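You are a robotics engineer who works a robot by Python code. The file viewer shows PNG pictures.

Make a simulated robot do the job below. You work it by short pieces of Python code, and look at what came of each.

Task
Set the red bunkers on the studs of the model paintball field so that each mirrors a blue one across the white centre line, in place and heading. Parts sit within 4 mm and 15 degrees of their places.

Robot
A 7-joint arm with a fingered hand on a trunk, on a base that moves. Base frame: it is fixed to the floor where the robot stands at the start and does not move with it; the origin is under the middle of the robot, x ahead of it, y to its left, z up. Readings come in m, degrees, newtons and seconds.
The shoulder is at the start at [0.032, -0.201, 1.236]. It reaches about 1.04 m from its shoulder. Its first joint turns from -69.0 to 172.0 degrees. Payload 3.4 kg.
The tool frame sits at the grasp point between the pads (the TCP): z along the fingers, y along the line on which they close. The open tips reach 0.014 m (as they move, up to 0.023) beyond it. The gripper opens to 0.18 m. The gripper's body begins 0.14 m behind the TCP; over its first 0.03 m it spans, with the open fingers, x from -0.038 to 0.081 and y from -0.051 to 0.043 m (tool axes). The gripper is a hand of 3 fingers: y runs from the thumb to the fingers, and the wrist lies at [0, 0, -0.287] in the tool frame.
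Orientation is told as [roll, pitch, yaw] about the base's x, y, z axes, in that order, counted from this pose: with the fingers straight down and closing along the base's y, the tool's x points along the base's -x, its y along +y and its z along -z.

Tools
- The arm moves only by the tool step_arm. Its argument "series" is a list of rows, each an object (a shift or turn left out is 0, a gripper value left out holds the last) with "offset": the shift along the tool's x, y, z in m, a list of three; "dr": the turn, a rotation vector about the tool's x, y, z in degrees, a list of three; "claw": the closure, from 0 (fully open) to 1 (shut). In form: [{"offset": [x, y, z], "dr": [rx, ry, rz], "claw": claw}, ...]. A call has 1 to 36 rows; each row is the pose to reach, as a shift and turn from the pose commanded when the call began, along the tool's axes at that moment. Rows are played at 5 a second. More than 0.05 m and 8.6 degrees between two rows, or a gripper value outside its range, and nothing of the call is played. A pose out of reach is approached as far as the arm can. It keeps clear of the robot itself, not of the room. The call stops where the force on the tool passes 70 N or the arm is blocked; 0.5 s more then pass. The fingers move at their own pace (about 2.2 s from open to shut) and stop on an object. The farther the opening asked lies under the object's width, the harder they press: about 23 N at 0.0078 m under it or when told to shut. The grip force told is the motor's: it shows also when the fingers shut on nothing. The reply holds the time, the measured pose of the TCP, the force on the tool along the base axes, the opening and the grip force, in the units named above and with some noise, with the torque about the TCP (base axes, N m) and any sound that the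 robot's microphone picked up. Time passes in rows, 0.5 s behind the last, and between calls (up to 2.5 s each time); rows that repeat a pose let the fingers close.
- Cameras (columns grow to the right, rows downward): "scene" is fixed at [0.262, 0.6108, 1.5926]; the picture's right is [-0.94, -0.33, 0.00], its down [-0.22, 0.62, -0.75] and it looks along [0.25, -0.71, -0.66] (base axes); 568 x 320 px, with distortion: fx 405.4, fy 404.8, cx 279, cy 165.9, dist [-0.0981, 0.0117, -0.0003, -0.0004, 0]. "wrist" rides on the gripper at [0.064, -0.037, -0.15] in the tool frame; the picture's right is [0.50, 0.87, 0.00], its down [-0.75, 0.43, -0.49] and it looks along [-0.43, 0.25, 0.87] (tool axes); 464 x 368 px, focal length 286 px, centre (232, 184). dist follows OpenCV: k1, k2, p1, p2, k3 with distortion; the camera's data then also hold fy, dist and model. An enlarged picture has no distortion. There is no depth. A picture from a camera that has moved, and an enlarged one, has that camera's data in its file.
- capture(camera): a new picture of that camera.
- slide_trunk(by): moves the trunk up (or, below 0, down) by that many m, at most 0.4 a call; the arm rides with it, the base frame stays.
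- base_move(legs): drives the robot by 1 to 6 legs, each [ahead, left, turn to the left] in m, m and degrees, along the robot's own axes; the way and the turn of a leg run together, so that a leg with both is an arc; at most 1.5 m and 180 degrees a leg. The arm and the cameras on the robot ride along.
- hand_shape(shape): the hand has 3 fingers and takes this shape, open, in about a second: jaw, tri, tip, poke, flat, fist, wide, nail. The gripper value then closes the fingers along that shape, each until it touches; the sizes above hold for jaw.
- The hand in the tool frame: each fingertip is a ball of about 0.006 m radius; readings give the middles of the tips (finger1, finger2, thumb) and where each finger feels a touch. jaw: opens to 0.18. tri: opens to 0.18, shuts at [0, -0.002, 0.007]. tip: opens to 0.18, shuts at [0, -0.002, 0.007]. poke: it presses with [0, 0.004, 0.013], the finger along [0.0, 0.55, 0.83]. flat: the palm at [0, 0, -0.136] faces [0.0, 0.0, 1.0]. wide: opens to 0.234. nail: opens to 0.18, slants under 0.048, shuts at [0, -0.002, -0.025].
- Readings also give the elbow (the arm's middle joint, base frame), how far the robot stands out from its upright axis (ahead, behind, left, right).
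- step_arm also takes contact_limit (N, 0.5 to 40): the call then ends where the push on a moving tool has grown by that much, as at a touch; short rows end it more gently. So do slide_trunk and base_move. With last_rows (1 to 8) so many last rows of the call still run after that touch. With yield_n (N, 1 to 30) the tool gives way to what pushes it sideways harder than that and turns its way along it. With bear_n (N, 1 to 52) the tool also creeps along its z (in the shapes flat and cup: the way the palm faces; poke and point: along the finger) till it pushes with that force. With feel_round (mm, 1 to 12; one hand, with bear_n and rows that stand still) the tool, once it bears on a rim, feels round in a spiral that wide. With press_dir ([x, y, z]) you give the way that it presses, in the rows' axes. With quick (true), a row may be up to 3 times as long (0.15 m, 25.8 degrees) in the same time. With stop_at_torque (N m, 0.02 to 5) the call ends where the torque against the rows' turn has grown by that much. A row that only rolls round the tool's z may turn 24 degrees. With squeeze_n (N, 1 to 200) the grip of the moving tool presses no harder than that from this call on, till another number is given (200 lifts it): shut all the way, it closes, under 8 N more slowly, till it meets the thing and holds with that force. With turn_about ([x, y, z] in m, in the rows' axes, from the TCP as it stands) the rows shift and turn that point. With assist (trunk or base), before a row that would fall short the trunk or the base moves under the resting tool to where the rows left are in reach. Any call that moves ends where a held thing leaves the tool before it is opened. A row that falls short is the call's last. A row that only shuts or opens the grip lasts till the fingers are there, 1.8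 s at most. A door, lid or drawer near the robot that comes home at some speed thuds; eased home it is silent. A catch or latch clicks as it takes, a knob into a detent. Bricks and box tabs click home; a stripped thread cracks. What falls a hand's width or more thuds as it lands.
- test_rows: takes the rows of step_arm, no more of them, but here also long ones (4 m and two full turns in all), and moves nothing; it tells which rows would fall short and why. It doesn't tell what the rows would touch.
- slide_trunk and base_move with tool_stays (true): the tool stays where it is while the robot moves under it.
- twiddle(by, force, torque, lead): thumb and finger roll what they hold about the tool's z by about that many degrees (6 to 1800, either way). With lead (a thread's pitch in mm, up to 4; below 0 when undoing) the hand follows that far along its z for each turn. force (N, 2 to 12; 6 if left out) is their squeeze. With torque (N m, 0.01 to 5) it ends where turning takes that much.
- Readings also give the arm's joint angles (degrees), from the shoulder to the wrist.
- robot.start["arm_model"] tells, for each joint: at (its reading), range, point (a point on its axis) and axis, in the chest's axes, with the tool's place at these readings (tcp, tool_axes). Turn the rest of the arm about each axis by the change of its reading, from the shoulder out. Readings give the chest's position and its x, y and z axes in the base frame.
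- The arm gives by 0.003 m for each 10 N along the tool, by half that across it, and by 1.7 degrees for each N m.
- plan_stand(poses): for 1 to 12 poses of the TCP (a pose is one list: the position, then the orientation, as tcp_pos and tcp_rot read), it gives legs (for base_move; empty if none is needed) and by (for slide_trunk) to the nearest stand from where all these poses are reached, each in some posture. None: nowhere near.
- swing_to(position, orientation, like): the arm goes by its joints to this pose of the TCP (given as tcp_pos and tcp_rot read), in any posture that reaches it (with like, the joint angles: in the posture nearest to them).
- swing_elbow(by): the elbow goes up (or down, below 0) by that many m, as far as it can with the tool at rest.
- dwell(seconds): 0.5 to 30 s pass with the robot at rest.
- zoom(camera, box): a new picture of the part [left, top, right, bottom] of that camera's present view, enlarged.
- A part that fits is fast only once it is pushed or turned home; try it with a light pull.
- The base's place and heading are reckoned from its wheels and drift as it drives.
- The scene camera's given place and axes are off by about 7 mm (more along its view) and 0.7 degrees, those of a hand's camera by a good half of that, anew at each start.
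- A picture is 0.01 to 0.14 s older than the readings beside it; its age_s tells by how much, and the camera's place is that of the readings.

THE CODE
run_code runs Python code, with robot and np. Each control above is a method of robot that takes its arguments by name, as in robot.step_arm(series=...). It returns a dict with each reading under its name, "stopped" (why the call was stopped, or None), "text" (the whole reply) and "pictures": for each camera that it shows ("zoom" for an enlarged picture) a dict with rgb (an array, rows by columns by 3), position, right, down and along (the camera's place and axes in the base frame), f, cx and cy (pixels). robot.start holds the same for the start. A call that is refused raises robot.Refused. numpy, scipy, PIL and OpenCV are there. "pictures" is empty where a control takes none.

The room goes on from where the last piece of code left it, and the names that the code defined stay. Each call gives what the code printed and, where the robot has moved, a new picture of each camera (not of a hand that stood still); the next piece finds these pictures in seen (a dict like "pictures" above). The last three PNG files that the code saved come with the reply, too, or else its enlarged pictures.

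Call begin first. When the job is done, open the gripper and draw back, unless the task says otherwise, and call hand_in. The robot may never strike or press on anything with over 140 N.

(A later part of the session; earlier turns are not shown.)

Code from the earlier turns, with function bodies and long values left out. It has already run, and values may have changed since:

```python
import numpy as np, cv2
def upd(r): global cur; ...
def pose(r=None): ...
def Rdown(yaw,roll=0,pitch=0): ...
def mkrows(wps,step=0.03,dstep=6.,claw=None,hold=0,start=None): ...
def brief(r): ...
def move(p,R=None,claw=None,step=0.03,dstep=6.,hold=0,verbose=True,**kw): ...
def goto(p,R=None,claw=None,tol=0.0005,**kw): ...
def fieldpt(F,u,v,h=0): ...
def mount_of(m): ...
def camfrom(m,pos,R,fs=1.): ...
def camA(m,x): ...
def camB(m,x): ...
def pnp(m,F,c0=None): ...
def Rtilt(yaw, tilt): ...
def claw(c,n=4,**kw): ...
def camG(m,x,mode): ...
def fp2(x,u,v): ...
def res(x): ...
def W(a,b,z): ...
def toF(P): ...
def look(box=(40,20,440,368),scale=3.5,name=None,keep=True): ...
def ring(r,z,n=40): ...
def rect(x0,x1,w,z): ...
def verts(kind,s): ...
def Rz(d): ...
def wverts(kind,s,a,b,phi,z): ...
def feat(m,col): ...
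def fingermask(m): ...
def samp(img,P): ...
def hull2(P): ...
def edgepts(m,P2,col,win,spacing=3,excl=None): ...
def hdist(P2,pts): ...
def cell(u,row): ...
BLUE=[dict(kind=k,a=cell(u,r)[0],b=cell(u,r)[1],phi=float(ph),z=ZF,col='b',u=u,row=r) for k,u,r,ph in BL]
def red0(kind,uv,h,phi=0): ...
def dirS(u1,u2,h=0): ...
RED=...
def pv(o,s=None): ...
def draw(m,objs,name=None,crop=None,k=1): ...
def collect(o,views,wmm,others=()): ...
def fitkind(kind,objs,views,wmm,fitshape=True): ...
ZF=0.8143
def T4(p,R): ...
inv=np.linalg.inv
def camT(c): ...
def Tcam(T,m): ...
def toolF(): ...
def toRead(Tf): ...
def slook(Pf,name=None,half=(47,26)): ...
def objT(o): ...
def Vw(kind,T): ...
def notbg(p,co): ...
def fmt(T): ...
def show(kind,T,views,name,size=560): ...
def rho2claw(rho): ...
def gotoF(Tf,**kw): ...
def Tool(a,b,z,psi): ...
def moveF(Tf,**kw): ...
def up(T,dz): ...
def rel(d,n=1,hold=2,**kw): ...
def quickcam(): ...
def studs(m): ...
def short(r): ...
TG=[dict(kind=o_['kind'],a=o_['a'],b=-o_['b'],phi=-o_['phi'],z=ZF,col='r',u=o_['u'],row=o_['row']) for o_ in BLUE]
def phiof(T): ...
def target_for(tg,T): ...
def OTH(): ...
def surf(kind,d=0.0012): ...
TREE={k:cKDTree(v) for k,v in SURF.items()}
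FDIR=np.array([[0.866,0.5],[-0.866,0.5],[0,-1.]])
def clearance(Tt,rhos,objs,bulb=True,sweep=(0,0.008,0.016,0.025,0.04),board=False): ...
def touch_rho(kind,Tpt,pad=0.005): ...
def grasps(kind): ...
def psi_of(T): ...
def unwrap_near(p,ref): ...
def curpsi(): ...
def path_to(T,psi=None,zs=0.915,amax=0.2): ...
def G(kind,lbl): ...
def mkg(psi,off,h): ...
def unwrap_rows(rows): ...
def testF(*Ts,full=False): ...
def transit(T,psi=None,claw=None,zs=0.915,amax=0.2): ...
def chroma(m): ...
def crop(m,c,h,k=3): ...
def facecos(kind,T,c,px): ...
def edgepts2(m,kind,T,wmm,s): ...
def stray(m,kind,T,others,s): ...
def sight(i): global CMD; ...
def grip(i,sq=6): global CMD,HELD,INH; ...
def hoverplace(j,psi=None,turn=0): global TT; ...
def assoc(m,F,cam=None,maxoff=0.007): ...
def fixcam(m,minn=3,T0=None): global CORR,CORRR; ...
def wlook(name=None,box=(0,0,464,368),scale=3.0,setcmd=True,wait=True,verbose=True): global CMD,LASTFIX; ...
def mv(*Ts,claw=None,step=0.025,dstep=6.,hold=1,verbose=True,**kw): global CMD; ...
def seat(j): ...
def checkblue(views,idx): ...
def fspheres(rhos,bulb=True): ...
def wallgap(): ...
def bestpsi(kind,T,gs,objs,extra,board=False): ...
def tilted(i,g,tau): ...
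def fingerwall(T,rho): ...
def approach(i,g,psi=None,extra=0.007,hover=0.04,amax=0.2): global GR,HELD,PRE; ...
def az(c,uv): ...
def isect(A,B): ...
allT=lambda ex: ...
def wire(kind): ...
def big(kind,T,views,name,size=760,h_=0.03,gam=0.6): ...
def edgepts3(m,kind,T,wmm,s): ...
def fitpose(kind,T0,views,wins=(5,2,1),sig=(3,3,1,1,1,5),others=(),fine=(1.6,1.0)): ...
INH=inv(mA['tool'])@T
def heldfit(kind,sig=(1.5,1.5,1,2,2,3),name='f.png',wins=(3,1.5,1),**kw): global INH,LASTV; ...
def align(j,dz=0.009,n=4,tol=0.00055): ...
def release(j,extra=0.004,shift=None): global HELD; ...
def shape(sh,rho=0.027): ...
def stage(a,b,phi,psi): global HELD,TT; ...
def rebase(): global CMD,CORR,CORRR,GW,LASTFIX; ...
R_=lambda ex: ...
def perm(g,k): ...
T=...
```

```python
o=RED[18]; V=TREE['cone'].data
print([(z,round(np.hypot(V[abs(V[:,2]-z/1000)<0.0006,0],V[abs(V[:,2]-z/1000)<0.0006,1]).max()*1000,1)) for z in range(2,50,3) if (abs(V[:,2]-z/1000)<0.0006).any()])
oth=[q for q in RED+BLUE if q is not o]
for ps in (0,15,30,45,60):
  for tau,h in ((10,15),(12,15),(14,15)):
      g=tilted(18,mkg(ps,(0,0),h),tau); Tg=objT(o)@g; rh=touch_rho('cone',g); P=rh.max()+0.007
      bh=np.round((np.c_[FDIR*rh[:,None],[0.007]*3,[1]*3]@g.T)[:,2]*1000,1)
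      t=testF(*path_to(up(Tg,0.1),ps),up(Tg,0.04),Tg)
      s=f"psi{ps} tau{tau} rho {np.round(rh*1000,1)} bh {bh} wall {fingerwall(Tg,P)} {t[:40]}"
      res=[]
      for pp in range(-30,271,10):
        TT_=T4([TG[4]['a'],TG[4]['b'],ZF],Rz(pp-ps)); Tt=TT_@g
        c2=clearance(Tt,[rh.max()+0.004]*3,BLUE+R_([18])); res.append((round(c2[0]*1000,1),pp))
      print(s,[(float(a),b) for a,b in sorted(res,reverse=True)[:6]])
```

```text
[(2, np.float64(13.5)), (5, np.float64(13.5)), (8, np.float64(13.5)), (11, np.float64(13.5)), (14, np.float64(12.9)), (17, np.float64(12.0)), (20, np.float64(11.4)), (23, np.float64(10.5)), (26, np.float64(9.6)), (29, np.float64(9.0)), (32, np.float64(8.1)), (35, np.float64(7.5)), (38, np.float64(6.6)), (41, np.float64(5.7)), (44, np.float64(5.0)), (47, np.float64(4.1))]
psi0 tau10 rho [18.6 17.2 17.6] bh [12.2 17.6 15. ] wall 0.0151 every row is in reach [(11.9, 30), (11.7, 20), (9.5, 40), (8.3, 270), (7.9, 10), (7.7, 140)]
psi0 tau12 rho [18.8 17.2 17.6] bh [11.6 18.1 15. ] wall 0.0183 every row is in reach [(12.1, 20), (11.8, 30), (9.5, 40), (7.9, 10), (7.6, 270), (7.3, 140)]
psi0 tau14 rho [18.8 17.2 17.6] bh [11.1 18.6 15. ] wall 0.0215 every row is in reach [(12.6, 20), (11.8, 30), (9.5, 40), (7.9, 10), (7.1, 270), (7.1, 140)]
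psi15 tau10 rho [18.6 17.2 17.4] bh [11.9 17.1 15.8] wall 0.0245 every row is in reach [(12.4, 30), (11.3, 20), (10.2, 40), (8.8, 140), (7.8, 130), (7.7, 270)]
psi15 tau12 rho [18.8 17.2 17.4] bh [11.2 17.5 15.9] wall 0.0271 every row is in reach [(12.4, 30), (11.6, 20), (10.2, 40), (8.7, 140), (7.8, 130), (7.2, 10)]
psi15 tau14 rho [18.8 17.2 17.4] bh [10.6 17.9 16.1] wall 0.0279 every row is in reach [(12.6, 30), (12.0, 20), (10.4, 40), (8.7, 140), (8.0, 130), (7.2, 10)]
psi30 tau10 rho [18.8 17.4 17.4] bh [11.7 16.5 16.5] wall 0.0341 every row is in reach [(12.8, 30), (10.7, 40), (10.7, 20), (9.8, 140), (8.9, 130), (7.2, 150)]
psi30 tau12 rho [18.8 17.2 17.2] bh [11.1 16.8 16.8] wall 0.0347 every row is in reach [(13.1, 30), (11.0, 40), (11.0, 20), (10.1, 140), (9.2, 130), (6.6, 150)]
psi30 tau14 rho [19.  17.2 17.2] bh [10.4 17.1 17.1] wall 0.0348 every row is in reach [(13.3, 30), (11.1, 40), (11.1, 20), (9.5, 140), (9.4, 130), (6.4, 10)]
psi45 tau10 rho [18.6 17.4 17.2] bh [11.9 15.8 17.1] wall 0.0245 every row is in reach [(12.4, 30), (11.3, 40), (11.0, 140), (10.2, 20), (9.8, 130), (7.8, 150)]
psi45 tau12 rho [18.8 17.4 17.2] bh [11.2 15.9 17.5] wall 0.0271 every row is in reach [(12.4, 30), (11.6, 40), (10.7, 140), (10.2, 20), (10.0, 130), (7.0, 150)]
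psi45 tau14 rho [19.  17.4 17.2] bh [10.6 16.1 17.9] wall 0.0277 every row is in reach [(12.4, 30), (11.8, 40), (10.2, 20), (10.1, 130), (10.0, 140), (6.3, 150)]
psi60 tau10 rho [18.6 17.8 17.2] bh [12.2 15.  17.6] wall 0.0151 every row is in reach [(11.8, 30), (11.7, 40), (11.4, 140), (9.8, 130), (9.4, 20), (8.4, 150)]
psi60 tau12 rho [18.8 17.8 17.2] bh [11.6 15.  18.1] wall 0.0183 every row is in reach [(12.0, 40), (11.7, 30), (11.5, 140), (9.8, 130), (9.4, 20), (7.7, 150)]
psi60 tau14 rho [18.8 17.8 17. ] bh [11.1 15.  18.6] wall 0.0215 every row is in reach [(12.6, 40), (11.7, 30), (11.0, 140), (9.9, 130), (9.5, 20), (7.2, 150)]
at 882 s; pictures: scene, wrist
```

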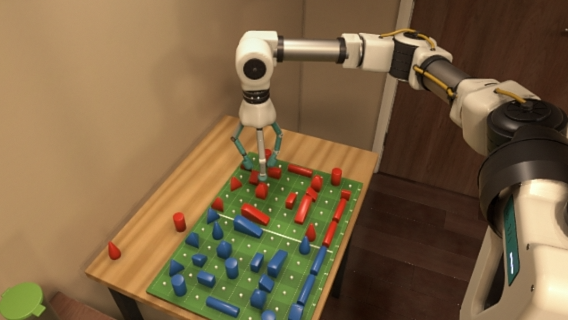

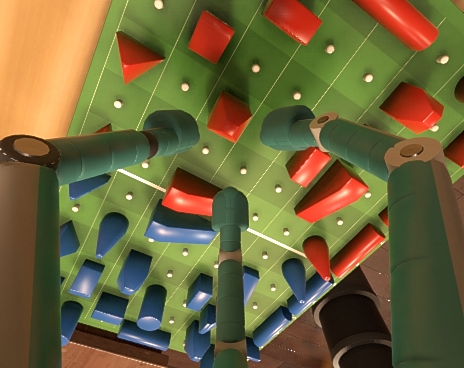

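```python
g=tilted(18,mkg(30,(0,0),16),10)
im=approach(18,g,psi=30,extra=0.008); print(wallgap())
m=wlook(setcmd=False); o=RED[18]
T,info=fitpose('cone',objT(o),[m],sig=(3,3,0.6,0.3,0.3,3),wins=(3,2,1),others=[q for q in RED if q is not o],fine=(1.6,1.0))
print(fmt(objT(o)),fmt(T),info); big('cone',T,[m],'b.png')
```

```text
pick 18 cone psi 30 rho [18.6 17.  17. ] clear (0.03, None) model wall gap 0.0338 ball heights [11.4 18.3 18.3]
t=885.9 F=[0.6, 0.3, 0.8] gap=0.043 ff=0.2 q=[81.5, 14.5, -70.7, 49.2, -114.6, 87.6, 94.7] out=0.777
 wall gap 45 mm short of it 0.0694
t=888.3 F=[0.4, -0.6, 0.5] gap=0.043 ff=0.0 q=[84.4, 6.2, -69.6, 29.0, -115.1, 83.7, 84.0] out=0.821
 wall gap 0.0254
t=889.5 F=[-0.6, -0.2, -0.1] gap=0.043 ff=0.2 q=[81.1, 5.0, -70.3, 26.1, -115.7, 79.1, 82.9] out=0.821
 wlook studs 0 None tool (307.7,206.9,863.8) phi=-149.7 lean=(9.8,-0.0) tool-cmd [-0.2 -0.  -1. ]
 seen (wrist only) (309.1,207.0,801.9) phi=0.0 lean=(0.0,0.0) -> (306.6,207.0,801.9) phi=0.1 lean=(0.0,0.0) {'n': [48], 'med': [0.06], 'stray': [0]}
0.0253
 wlook studs 0 None tool (309.8,206.9,864.2) phi=-149.7 lean=(9.7,-0.0) tool-cmd [-0.4 -0.  -0.1]
(309.1,207.0,801.9) phi=0.0 lean=(0.0,0.0) (308.6,206.9,802.5) phi=0.4 lean=(0.1,0.1) {'n': [134], 'med': [0.11], 'stray': [0]}
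at 890 s; pictures: scene, wrist, a.png, b.png
```

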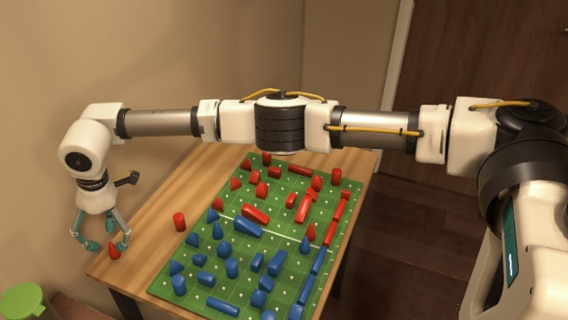

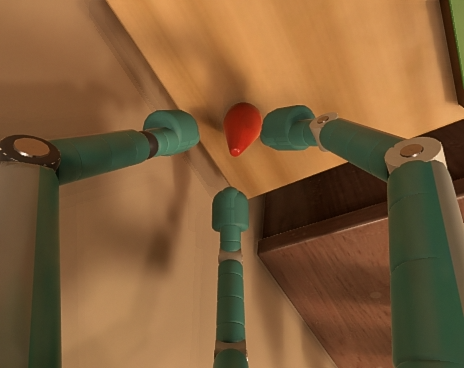

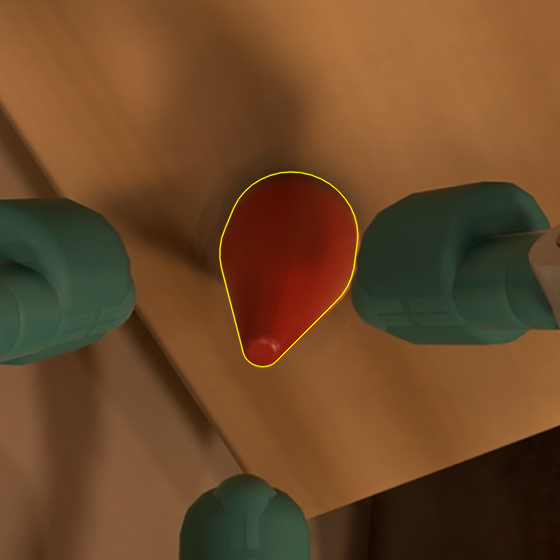

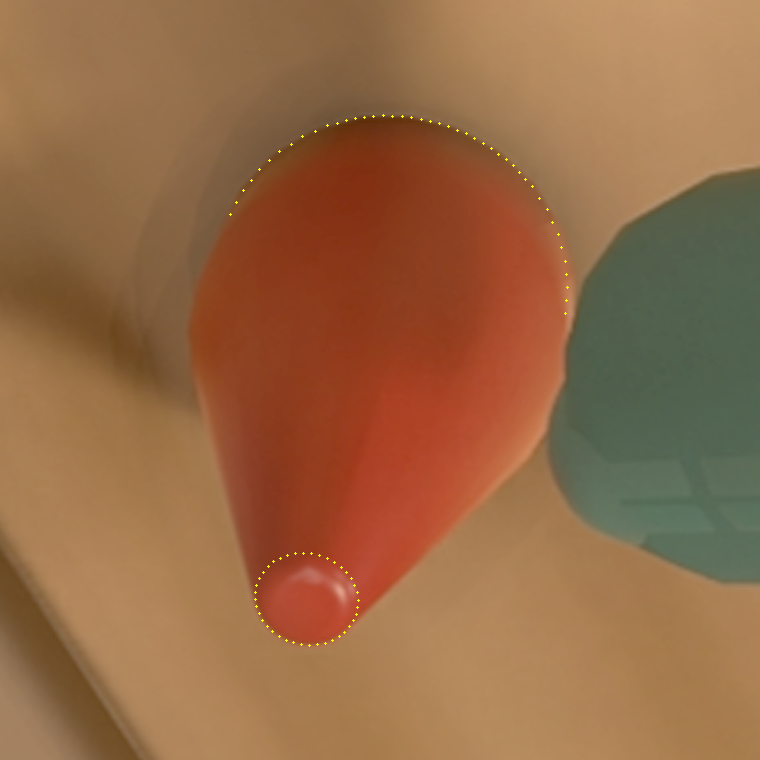

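```python
im=grip(18); print(wallgap())
```

```text
t=893.5 F=[-0.4, 0.3, 0.1] gap=0.043 ff=0.1 q=[78.3, 4.3, -70.8, 24.2, -116.1, 75.2, 82.2] out=0.819
t=896.0 F=[0.02, -0.11, 0.86] gap=0.0231 ff=6.0 q=[78.2, 4.3, -70.8, 24.4, -116.1, 75.2, 82.4] out=0.816 [[0.0116, 0.007, 0.007], [-0.0137, 0.0074, 0.0067], [0.0001, -0.0178, 0.0074]] ['touch: [[0.0088, 0.004, 0.009], [-0.011, 0.0045, 0.0087], [0.0, -0.014, 0.0064]]']
 wlook studs 0 None tool (307.3,207.2,824.5) phi=-149.7 lean=(10.0,0.1) tool-cmd [-0.6  0.2 -0.3]
 gripped (309.1,207.0,801.9) phi=0.0 lean=(0.0,0.0) -> (311.4,205.7,801.7) phi=-0.1 lean=(0.6,0.1) {'n': [54], 'med': [0.11], 'stray': [0]}
t=898.4 F=[-0.2, 0.5, -1.3] gap=0.0229 ff=5.6 q=[80.6, 6.1, -70.9, 28.6, -115.3, 79.0, 84.2] out=0.816
[[0.0119, 0.0068, 0.0073], [-0.0142, 0.0069, 0.0072], [0.0001, -0.0178, 0.0074]]
0.0303
at 898 s; pictures: scene, wrist, g.png
```

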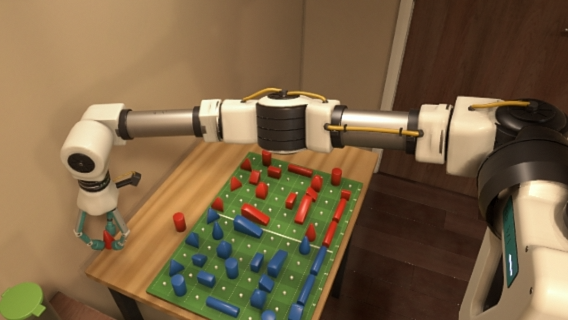

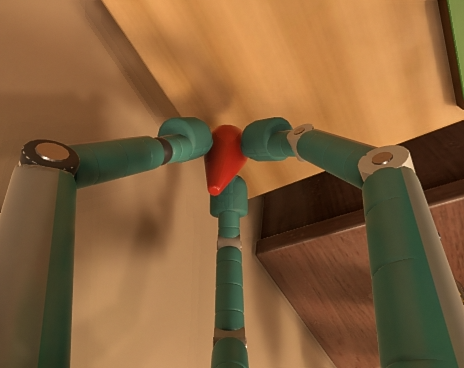

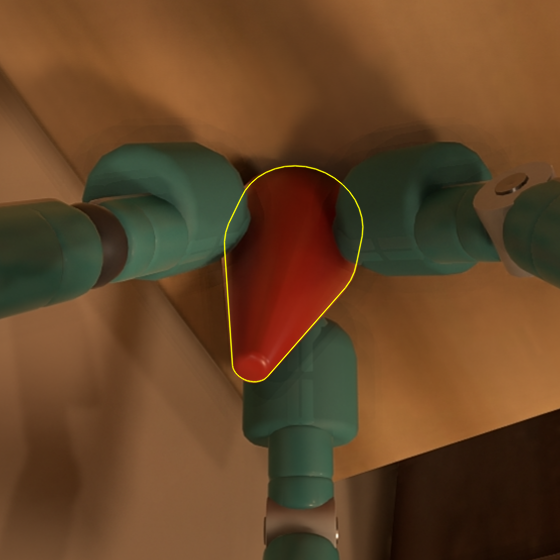

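```python
tg=TG[4]; TT=T4([tg['a']+0.00015,tg['b']-0.0002,ZF],Rz(tg['phi']+0)); Tt=TT@inv(INH)
print(tg,psi_of(Tt)[0],clearance(Tt,[0.023]*3,BLUE+OTH()))
transit(up(Tt,0.06),30,zs=0.915); mv(up(Tt,0.06),step=0.015)
T,m,s,im1=heldfit('cone',name='h.png',sig=(2.5,2.5,1.5,4,4,1),wins=(6,4,2,1))
big(*LASTV,'b.png')
```

```text
{'kind': 'cone', 'a': 0.10500000000000001, 'b': -0.063, 'phi': -0.0, 'z': 0.8143, 'col': 'r', 'u': 6, 'row': 2} 30.06766321276992 (np.float64(0.014857338608795331), ('r', 'dorito', 7, 1))
t=902.3 F=[0.7, -1.5, 0.6] gap=0.0223 ff=6.4 q=[71.6, 62.3, -67.7, 97.6, -105.5, 86.5, 95.9] out=0.594
t=903.2 F=[-0.2, -0.7, 0.3] gap=0.0223 ff=6.0 q=[70.0, 62.0, -68.2, 97.0, -106.3, 84.7, 95.7] out=0.595
 wlook studs 12 0.26 tool (99.9,-60.8,896.0) phi=-149.6 lean=(10.6,0.1) tool-cmd [-0.9  1.1 -1.1]
 held (104.2,-62.2,873.2) phi=-0.1 lean=(-0.0,0.1) -> (104.8,-62.9,873.9) phi=-0.1 lean=(-2.0,-0.6) {'n': [57, 49], 'med': [0.17, 0.04], 'stray': [0, 0]}
at 904 s; pictures: scene, wrist, h.png, b.png
```

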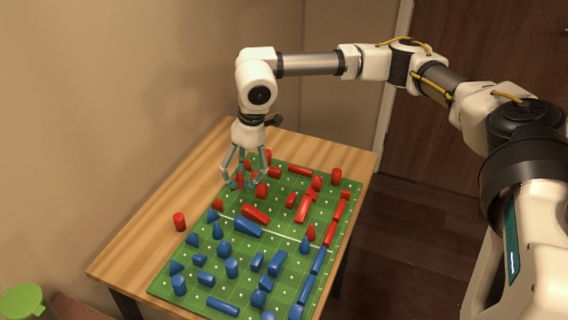

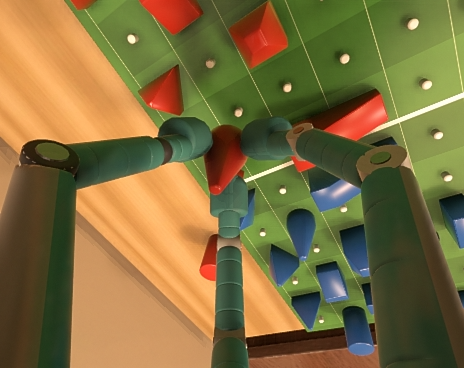

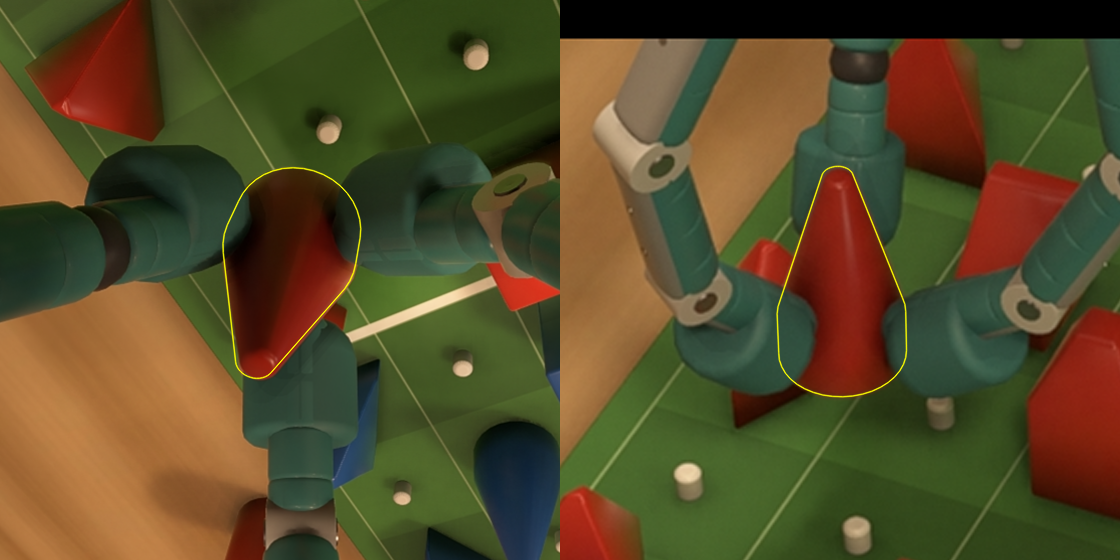

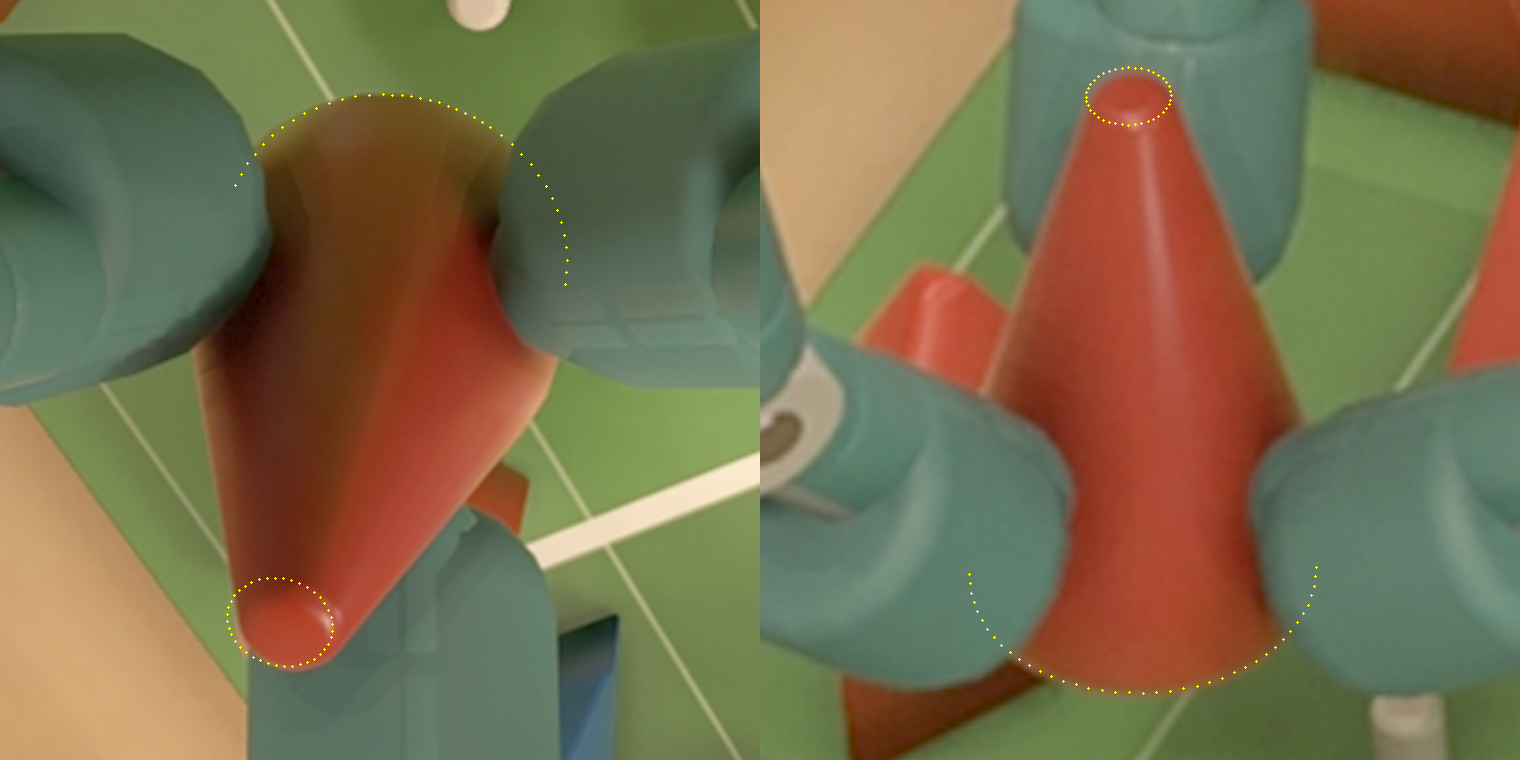

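```python
Tt=TT@inv(INH); print(clearance(Tt,[0.023]*3,BLUE+OTH()), testF(up(Tt,0.04),Tt))
mv(up(TT,0.05)@inv(INH),step=0.008,dstep=2.)
r=mv(up(TT,0.011)@inv(INH),step=0.008,contact_limit=4)
assert not r['stopped']
im=align(4); big(*LASTV,'b.png')
```

```text
(np.float64(0.013823041483843102), ('r', 'dorito', 7, 1)) every row is in reach
t=904.6 F=[0.2, 0.1, -0.5] gap=0.0223 ff=6.0 q=[70.0, 60.5, -68.8, 94.8, -106.2, 85.9, 94.9] out=0.604
t=906.9 F=[-0.2, 0.6, -0.2] gap=0.0231 ff=5.5 q=[66.6, 60.0, -69.8, 93.5, -108.3, 81.9, 94.7] out=0.601
 wlook studs 7 0.2 tool (101.1,-61.9,846.3) phi=-149.6 lean=(8.6,-0.5) tool-cmd [ 0.1 -1.1  0.8]
 held (105.2,-64.3,824.1) phi=-0.1 lean=(0.0,-0.0) -> (104.9,-64.4,824.0) phi=0.0 lean=(-0.1,1.8) {'n': [79, 70], 'med': [0.19, 0.11], 'stray': [0, 0]}
  err [-0.2  -1.2   9.66] 0
 wlook studs 7 0.29 tool (101.4,-61.5,845.8) phi=-149.8 lean=(8.7,1.4) tool-cmd [0.1 0.  0. ]
 held (105.2,-63.2,823.3) phi=0.1 lean=(-0.1,-0.1) -> (105.0,-63.3,823.5) phi=0.2 lean=(-0.0,-0.1) {'n': [78, 68], 'med': [0.15, 0.16], 'stray': [0, 0]}
  err [-0.15 -0.11  9.18] 0
at 909 s; pictures: scene, wrist, b.png
```

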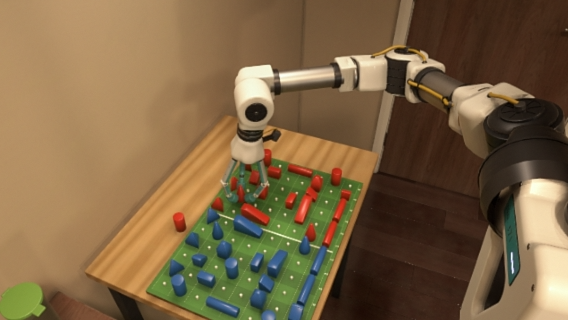

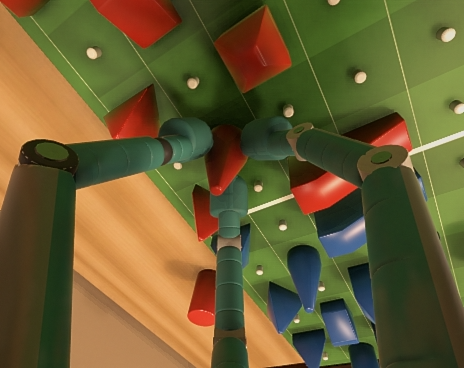

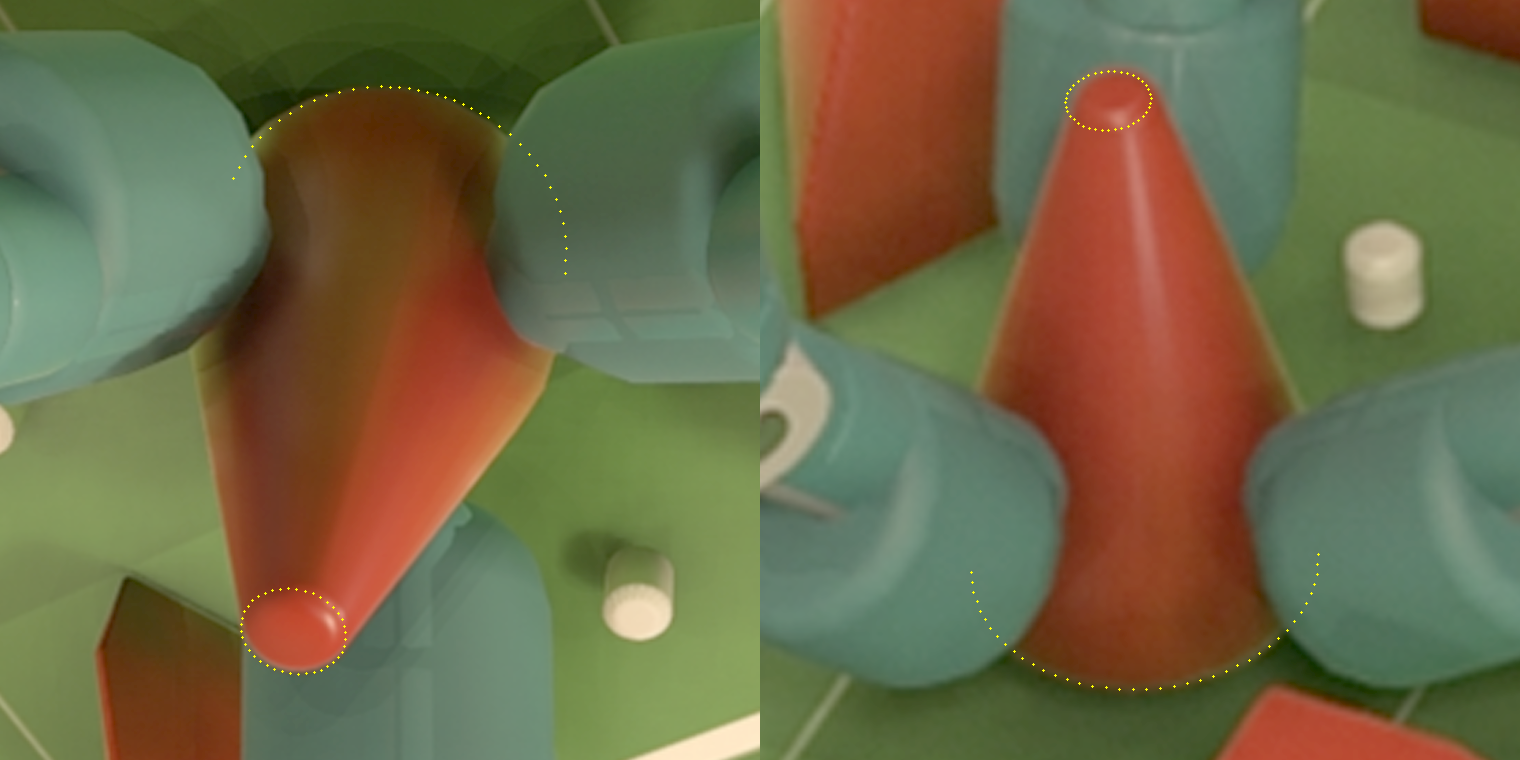

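```python
if seat(4): release(4,extra=0.004)
```

```text
t=912.0 F=[0.2, 0.4, 2.1] gap=0.0235 ff=6.6 q=[64.9, 60.4, -69.4, 92.5, -107.3, 79.1, 93.4] out=0.598
 wlook studs 6 0.14 tool (101.3,-61.4,835.8) phi=-149.8 lean=(8.6,1.5) tool-cmd [-0.1  0.1  1.2]
 held (104.9,-63.2,813.5) phi=0.3 lean=(0.0,-0.1) -> (104.8,-63.4,814.0) phi=0.4 lean=(0.8,-0.0) {'n': [83, 55], 'med': [0.15, 0.16], 'stray': [0, 0]}
  seat err [-0.4  -0.15 -0.32] t=912.5 F=[0.07, 0.4, 3.04] gap=0.0235 ff=5.8 q=[64.9, 60.4, -69.4, 92.5, -107.3, 79.1, 93.4] out=0.598
t=914.4 F=[0.14, 0.32, 0.75] gap=0.0383 ff=0.1 q=[64.8, 60.3, -69.5, 92.4, -107.4, 79.0, 93.5] out=0.6 [[0.0221, 0.0119, 0.0069], [-0.0209, 0.0113, 0.0067], [0.0009, -0.0249, 0.0065]] []
t=917.3 F=[0.2, -0.2, 0.5] gap=0.0383 ff=0.0 q=[71.8, 61.7, -68.6, 95.0, -103.3, 86.2, 94.1] out=0.602
 wlook studs 10 0.25 tool (100.8,-60.9,906.4) phi=-149.9 lean=(8.8,1.3) tool-cmd [-0.5  0.5 -1.4]
PLACED 4 cone (105.1,-63.3,814.1) phi=-1.4 lean=(0.1,0.0) err [-0.1  -0.13 -0.25] want phi 0 {'n': [140, 146], 'med': [0.27, 0.1], 'stray': [0, 0]}
at 918 s; pictures: scene, wrist, p.png, r.png
```

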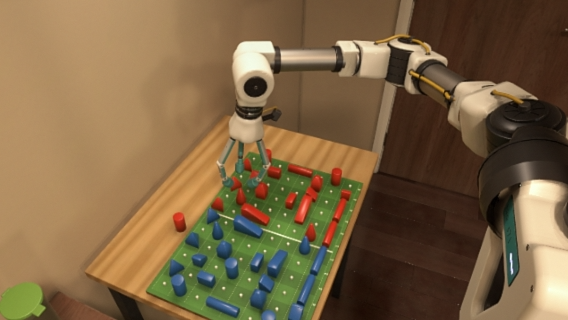

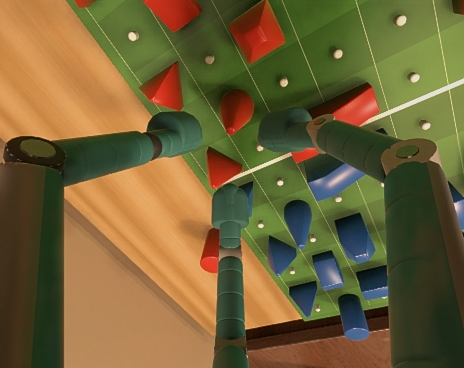

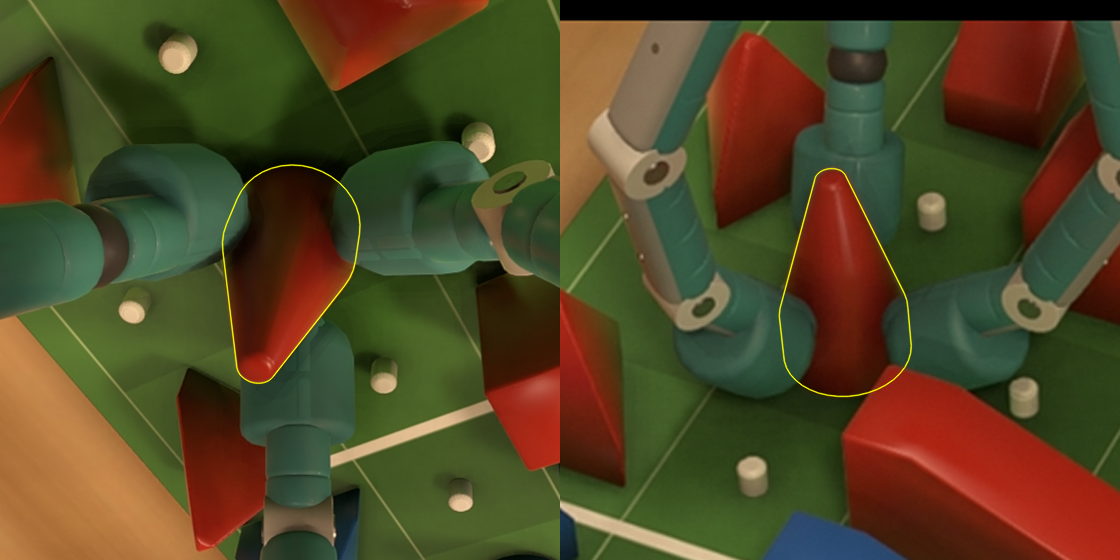

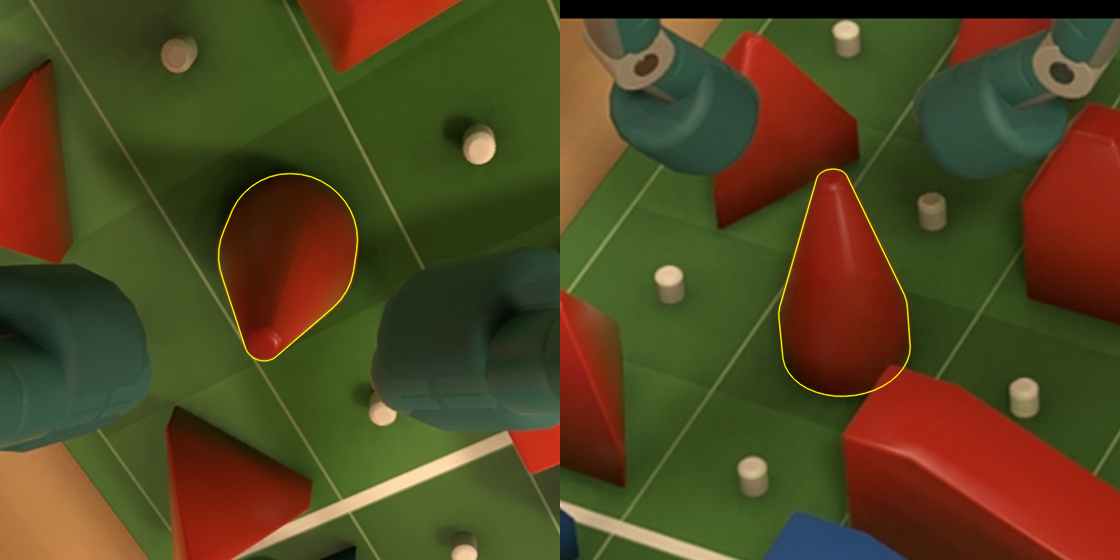

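```python
o=RED[15]; V=TREE['can'].data; print(V.min(0),V.max(0),TG[11])
oth=[q for q in RED+BLUE if q is not o]
for h in (32,36):
    print(h,[(float(a),b,d) for a,b,c,d in bestpsi('can',objT(o),[(p,mkg(p,(0,0),h)) for p in range(-30,131,10)],oth,0.007,board=True)[:7]])
    TT_=T4([TG[11]['a'],TG[11]['b'],ZF],np.eye(3))
    print('  place',[(float(a),b,d[1] if d else None) for a,b,c,d in bestpsi('can',TT_,[(p,mkg(p,(0,0),h)) for p in range(-30,211,10)],oth,0.004)[:10]])
```

```text
[-0.0137 -0.0137 -0.    ] [0.0137 0.0137 0.0448] {'kind': 'can', 'a': 0.021, 'b': -0.14700000000000002, 'phi': -0.0, 'z': 0.8143, 'col': 'r', 'u': 4, 'row': 4}
32 [(15.0, -30, 'board'), (15.0, 90, 'board'), (13.0, -20, 'board'), (13.0, 80, 'board'), (13.0, 100, 'board'), (11.8, -10, 'board'), (11.8, 70, 'board')]
  place [(13.9, 80, 'brick'), (13.9, 200, 'brick'), (13.2, 70, 'brick'), (13.2, 190, 'brick'), (9.6, -30, 'brick'), (9.6, 90, 'brick'), (9.6, 210, 'brick'), (8.9, 60, 'brick'), (8.9, 180, 'brick'), (5.9, -20, 'brick')]
36 [(18.5, -30, 'board'), (18.5, 90, 'board'), (16.7, -20, 'board'), (16.7, 80, 'board'), (16.7, 100, 'board'), (15.7, -10, 'board'), (15.7, 70, 'board')]
  place [(15.3, 80, 'brick'), (15.3, 200, 'brick'), (14.8, 70, 'brick'), (14.8, 190, 'brick'), (11.3, -30, 'brick'), (11.3, 90, 'brick'), (11.3, 210, 'brick'), (10.7, 60, 'brick'), (10.7, 180, 'brick'), (8.0, -20, 'brick')]
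at 918 s; pictures: none, as the robot has not moved
```

```python
g=mkg(80,(0,0),32)
im=approach(15,g,psi=80,extra=0.007); print(wallgap())
m=wlook(setcmd=False); o=RED[15]
T,info=fitpose('can',objT(o),[m],sig=(3,3,0.6,0.3,0.3,3),wins=(3,2,1),others=[q for q in RED if q is not o],fine=(1.6,1.0))
print(fmt(objT(o)),fmt(T),info); big('can',T,[m],'b.png')
```

```text
pick 15 can psi 80 rho [18.6 18.6 18.6] clear (np.float64(0.012965802362116793), 'board') model wall gap 0.0924 ball heights [32. 32. 32.]
t=920.4 F=[-0.9, 0.3, 0.0] gap=0.04 ff=0.0 q=[81.5, 30.9, -73.7, 58.9, -103.7, 94.6, 39.0] out=0.756
t=921.4 F=[0.9, -0.2, 0.0] gap=0.04 ff=0.1 q=[79.0, 30.6, -74.3, 58.0, -104.6, 91.6, 38.7] out=0.756
 wlook studs 7 0.13 tool (208.9,70.1,879.6) phi=-100.0 lean=(-0.1,-0.0) tool-cmd [-0.5 -0.2 -1.3]
 seen (209.4,70.3,801.9) phi=0.0 lean=(0.0,0.0) -> (209.5,70.3,802.1) phi=-0.2 lean=(-0.0,0.0) {'n': [72, 78], 'med': [0.11, 0.05], 'stray': [0, 0]}
0.0831
 wlook studs 7 0.13 tool (209.0,70.1,879.8) phi=-100.0 lean=(-0.1,-0.1) tool-cmd [ 0.1 -0.   0.2]
(209.5,70.3,801.9) phi=0.0 lean=(0.0,0.0) (209.6,70.2,802.3) phi=0.2 lean=(-0.1,0.1) {'n': [161], 'med': [0.08], 'stray': [0]}
at 922 s; pictures: scene, wrist, a.png, b.png
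```

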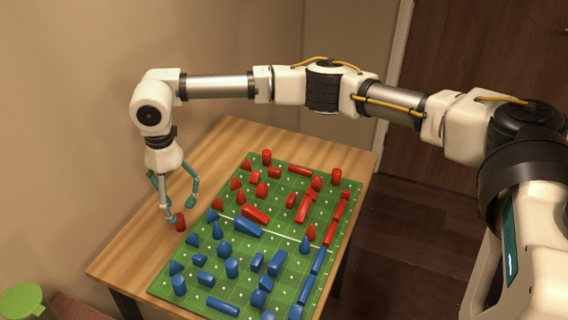

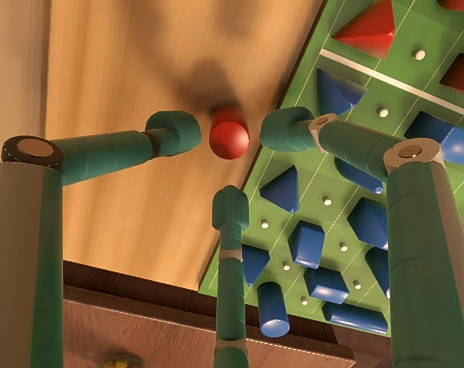

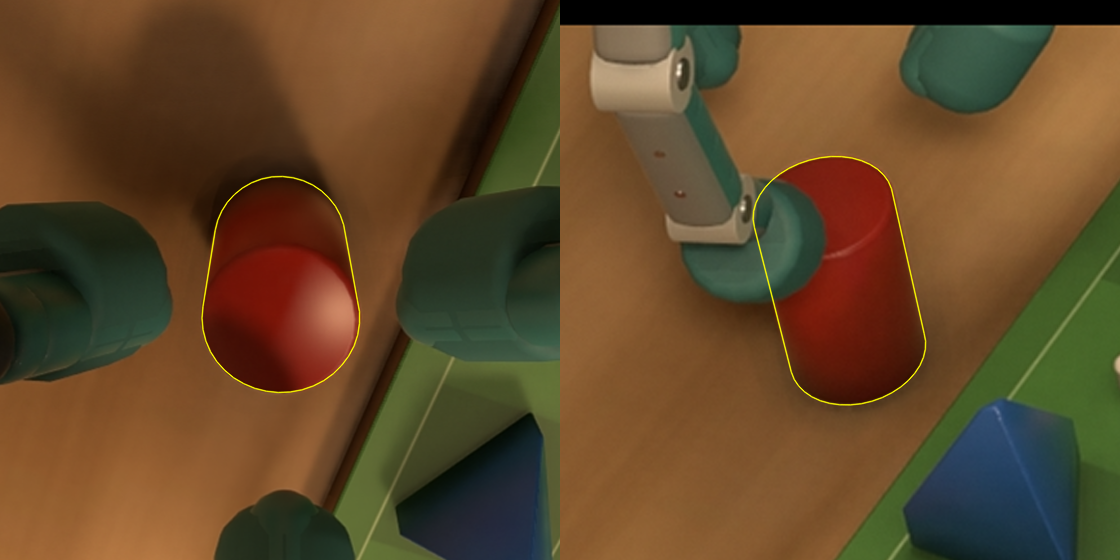

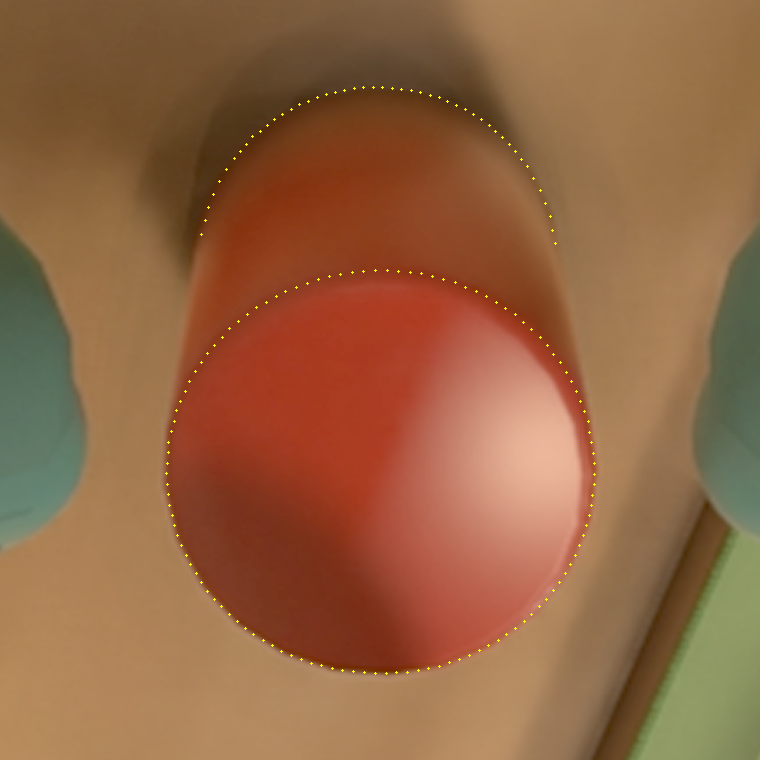

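```python
im=grip(15)
```

```text
t=925.5 F=[0.3, -0.2, 0.2] gap=0.04 ff=0.0 q=[76.4, 29.9, -75.0, 56.4, -105.6, 88.3, 37.9] out=0.756
t=928.3 F=[-0.03, -0.03, 0.02] gap=0.0276 ff=4.2 q=[76.3, 29.9, -75.0, 56.5, -105.6, 88.3, 38.0] out=0.753 [[0.0164, 0.0089, 0.0075], [-0.0154, 0.009, 0.0063], [0.0, -0.0192, 0.0058]] ['touch: [[0.0125, 0.0068, 0.0068], [-0.0109, 0.0068, 0.0066], [0.0004, -0.0144, 0.0066]]']
 wlook studs 6 0.16 tool (208.8,70.7,841.4) phi=-100.0 lean=(-0.1,-0.0) tool-cmd [-0.7  0.4  0.5]
 gripped (209.5,70.3,801.9) phi=0.0 lean=(0.0,0.0) -> (209.9,69.3,802.6) phi=-0.2 lean=(-0.0,-0.2) {'n': [70, 77], 'med': [0.1, 0.04], 'stray': [0, 0]}
t=930.7 F=[-0.2, 0.5, -0.9] gap=0.0269 ff=4.6 q=[79.1, 30.5, -74.4, 58.0, -104.6, 91.6, 38.7] out=0.753
[[0.0164, 0.0089, 0.0075], [-0.0154, 0.009, 0.0063], [0.0001, -0.019, 0.0067]]
at 931 s; pictures: scene, wrist, g.png
```

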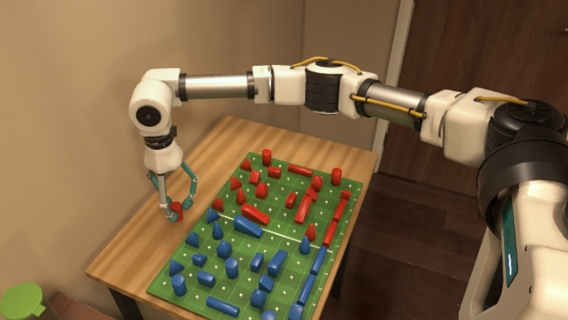

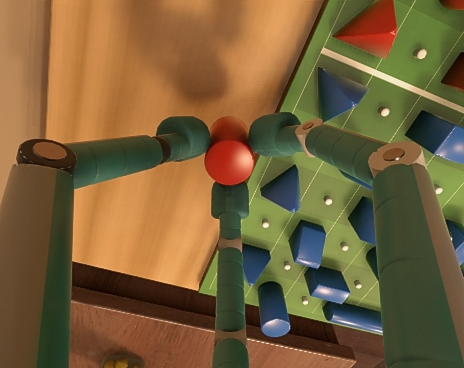

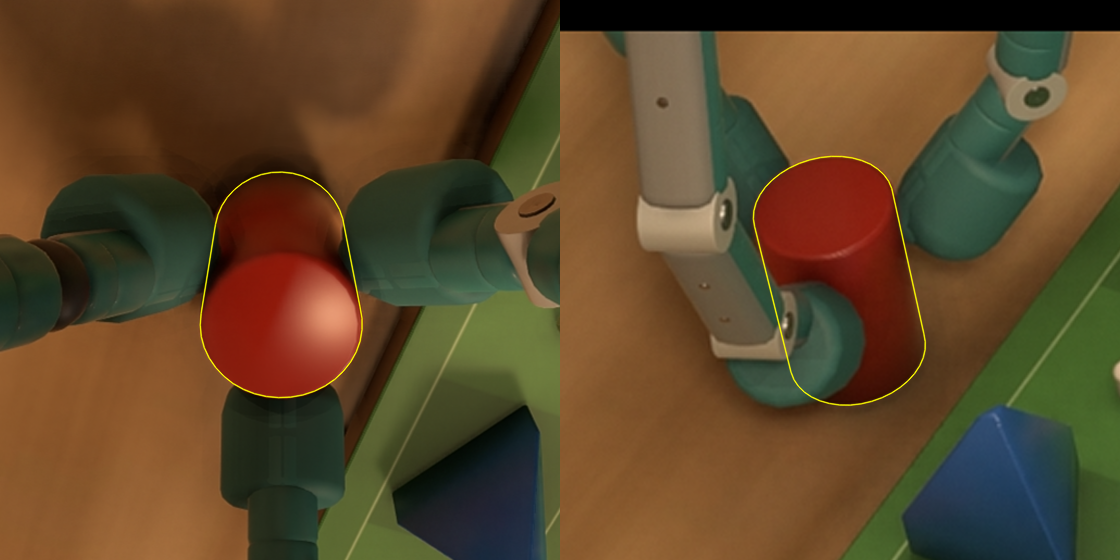

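```python
hoverplace(11,psi=78,turn=-2); big(*LASTV,'b.png')
```

```text
place 11 can 4 4 psi 78 clear (np.float64(0.013364581080437365), ('r', 'brick', 3, 3)) (np.float64(0.01966568134119196), ('r', 'brick', 3, 3))
t=934.0 F=[0.2, 0.6, -1.0] gap=0.0261 ff=4.1 q=[72.3, 73.0, -69.8, 97.8, -96.0, 92.4, 38.0] out=0.554
t=934.9 F=[-0.4, -0.4, -1.1] gap=0.0261 ff=4.3 q=[71.3, 73.0, -70.1, 97.5, -96.3, 91.3, 38.3] out=0.553
 wlook studs 22 0.23 tool (20.0,-146.0,910.1) phi=-102.0 lean=(-0.4,-0.1) tool-cmd [-0.1 -0.4  2.1]
 held (20.9,-147.5,871.4) phi=-2.2 lean=(0.2,-0.1) -> (21.3,-148.3,870.6) phi=-2.7 lean=(0.2,1.1) {'n': [89, 75], 'med': [0.07, 0.15], 'stray': [0, 0]}
t=937.9 F=[0.4, -0.5, -0.6] gap=0.0265 ff=4.7 q=[66.9, 72.9, -71.4, 96.4, -97.5, 85.1, 36.5] out=0.552
 wlook studs 17 0.23 tool (18.9,-146.1,862.4) phi=-101.0 lean=(-0.0,0.8) tool-cmd [-0.8 -0.4 -0.4]
 held (20.5,-147.7,822.9) phi=-1.7 lean=(-0.2,0.1) -> (20.4,-146.9,823.2) phi=-1.7 lean=(-0.2,-1.2) {'n': [123, 118], 'med': [0.09, 0.12], 'stray': [0, 0]}
  err [-0.71  0.33  8.91] 0
 wlook studs 18 0.29 tool (20.2,-145.3,861.8) phi=-101.4 lean=(-0.2,-0.2) tool-cmd [ 0.6  0.4 -0.7]
 held (21.6,-146.9,822.6) phi=-2.2 lean=(-0.0,-0.1) -> (21.6,-146.9,822.7) phi=-2.6 lean=(0.1,-0.2) {'n': [128, 114], 'med': [0.08, 0.12], 'stray': [0, 0]}
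  err [0.41 0.32 8.38] 0
at 940 s; pictures: scene, wrist, h.png, b.png
```

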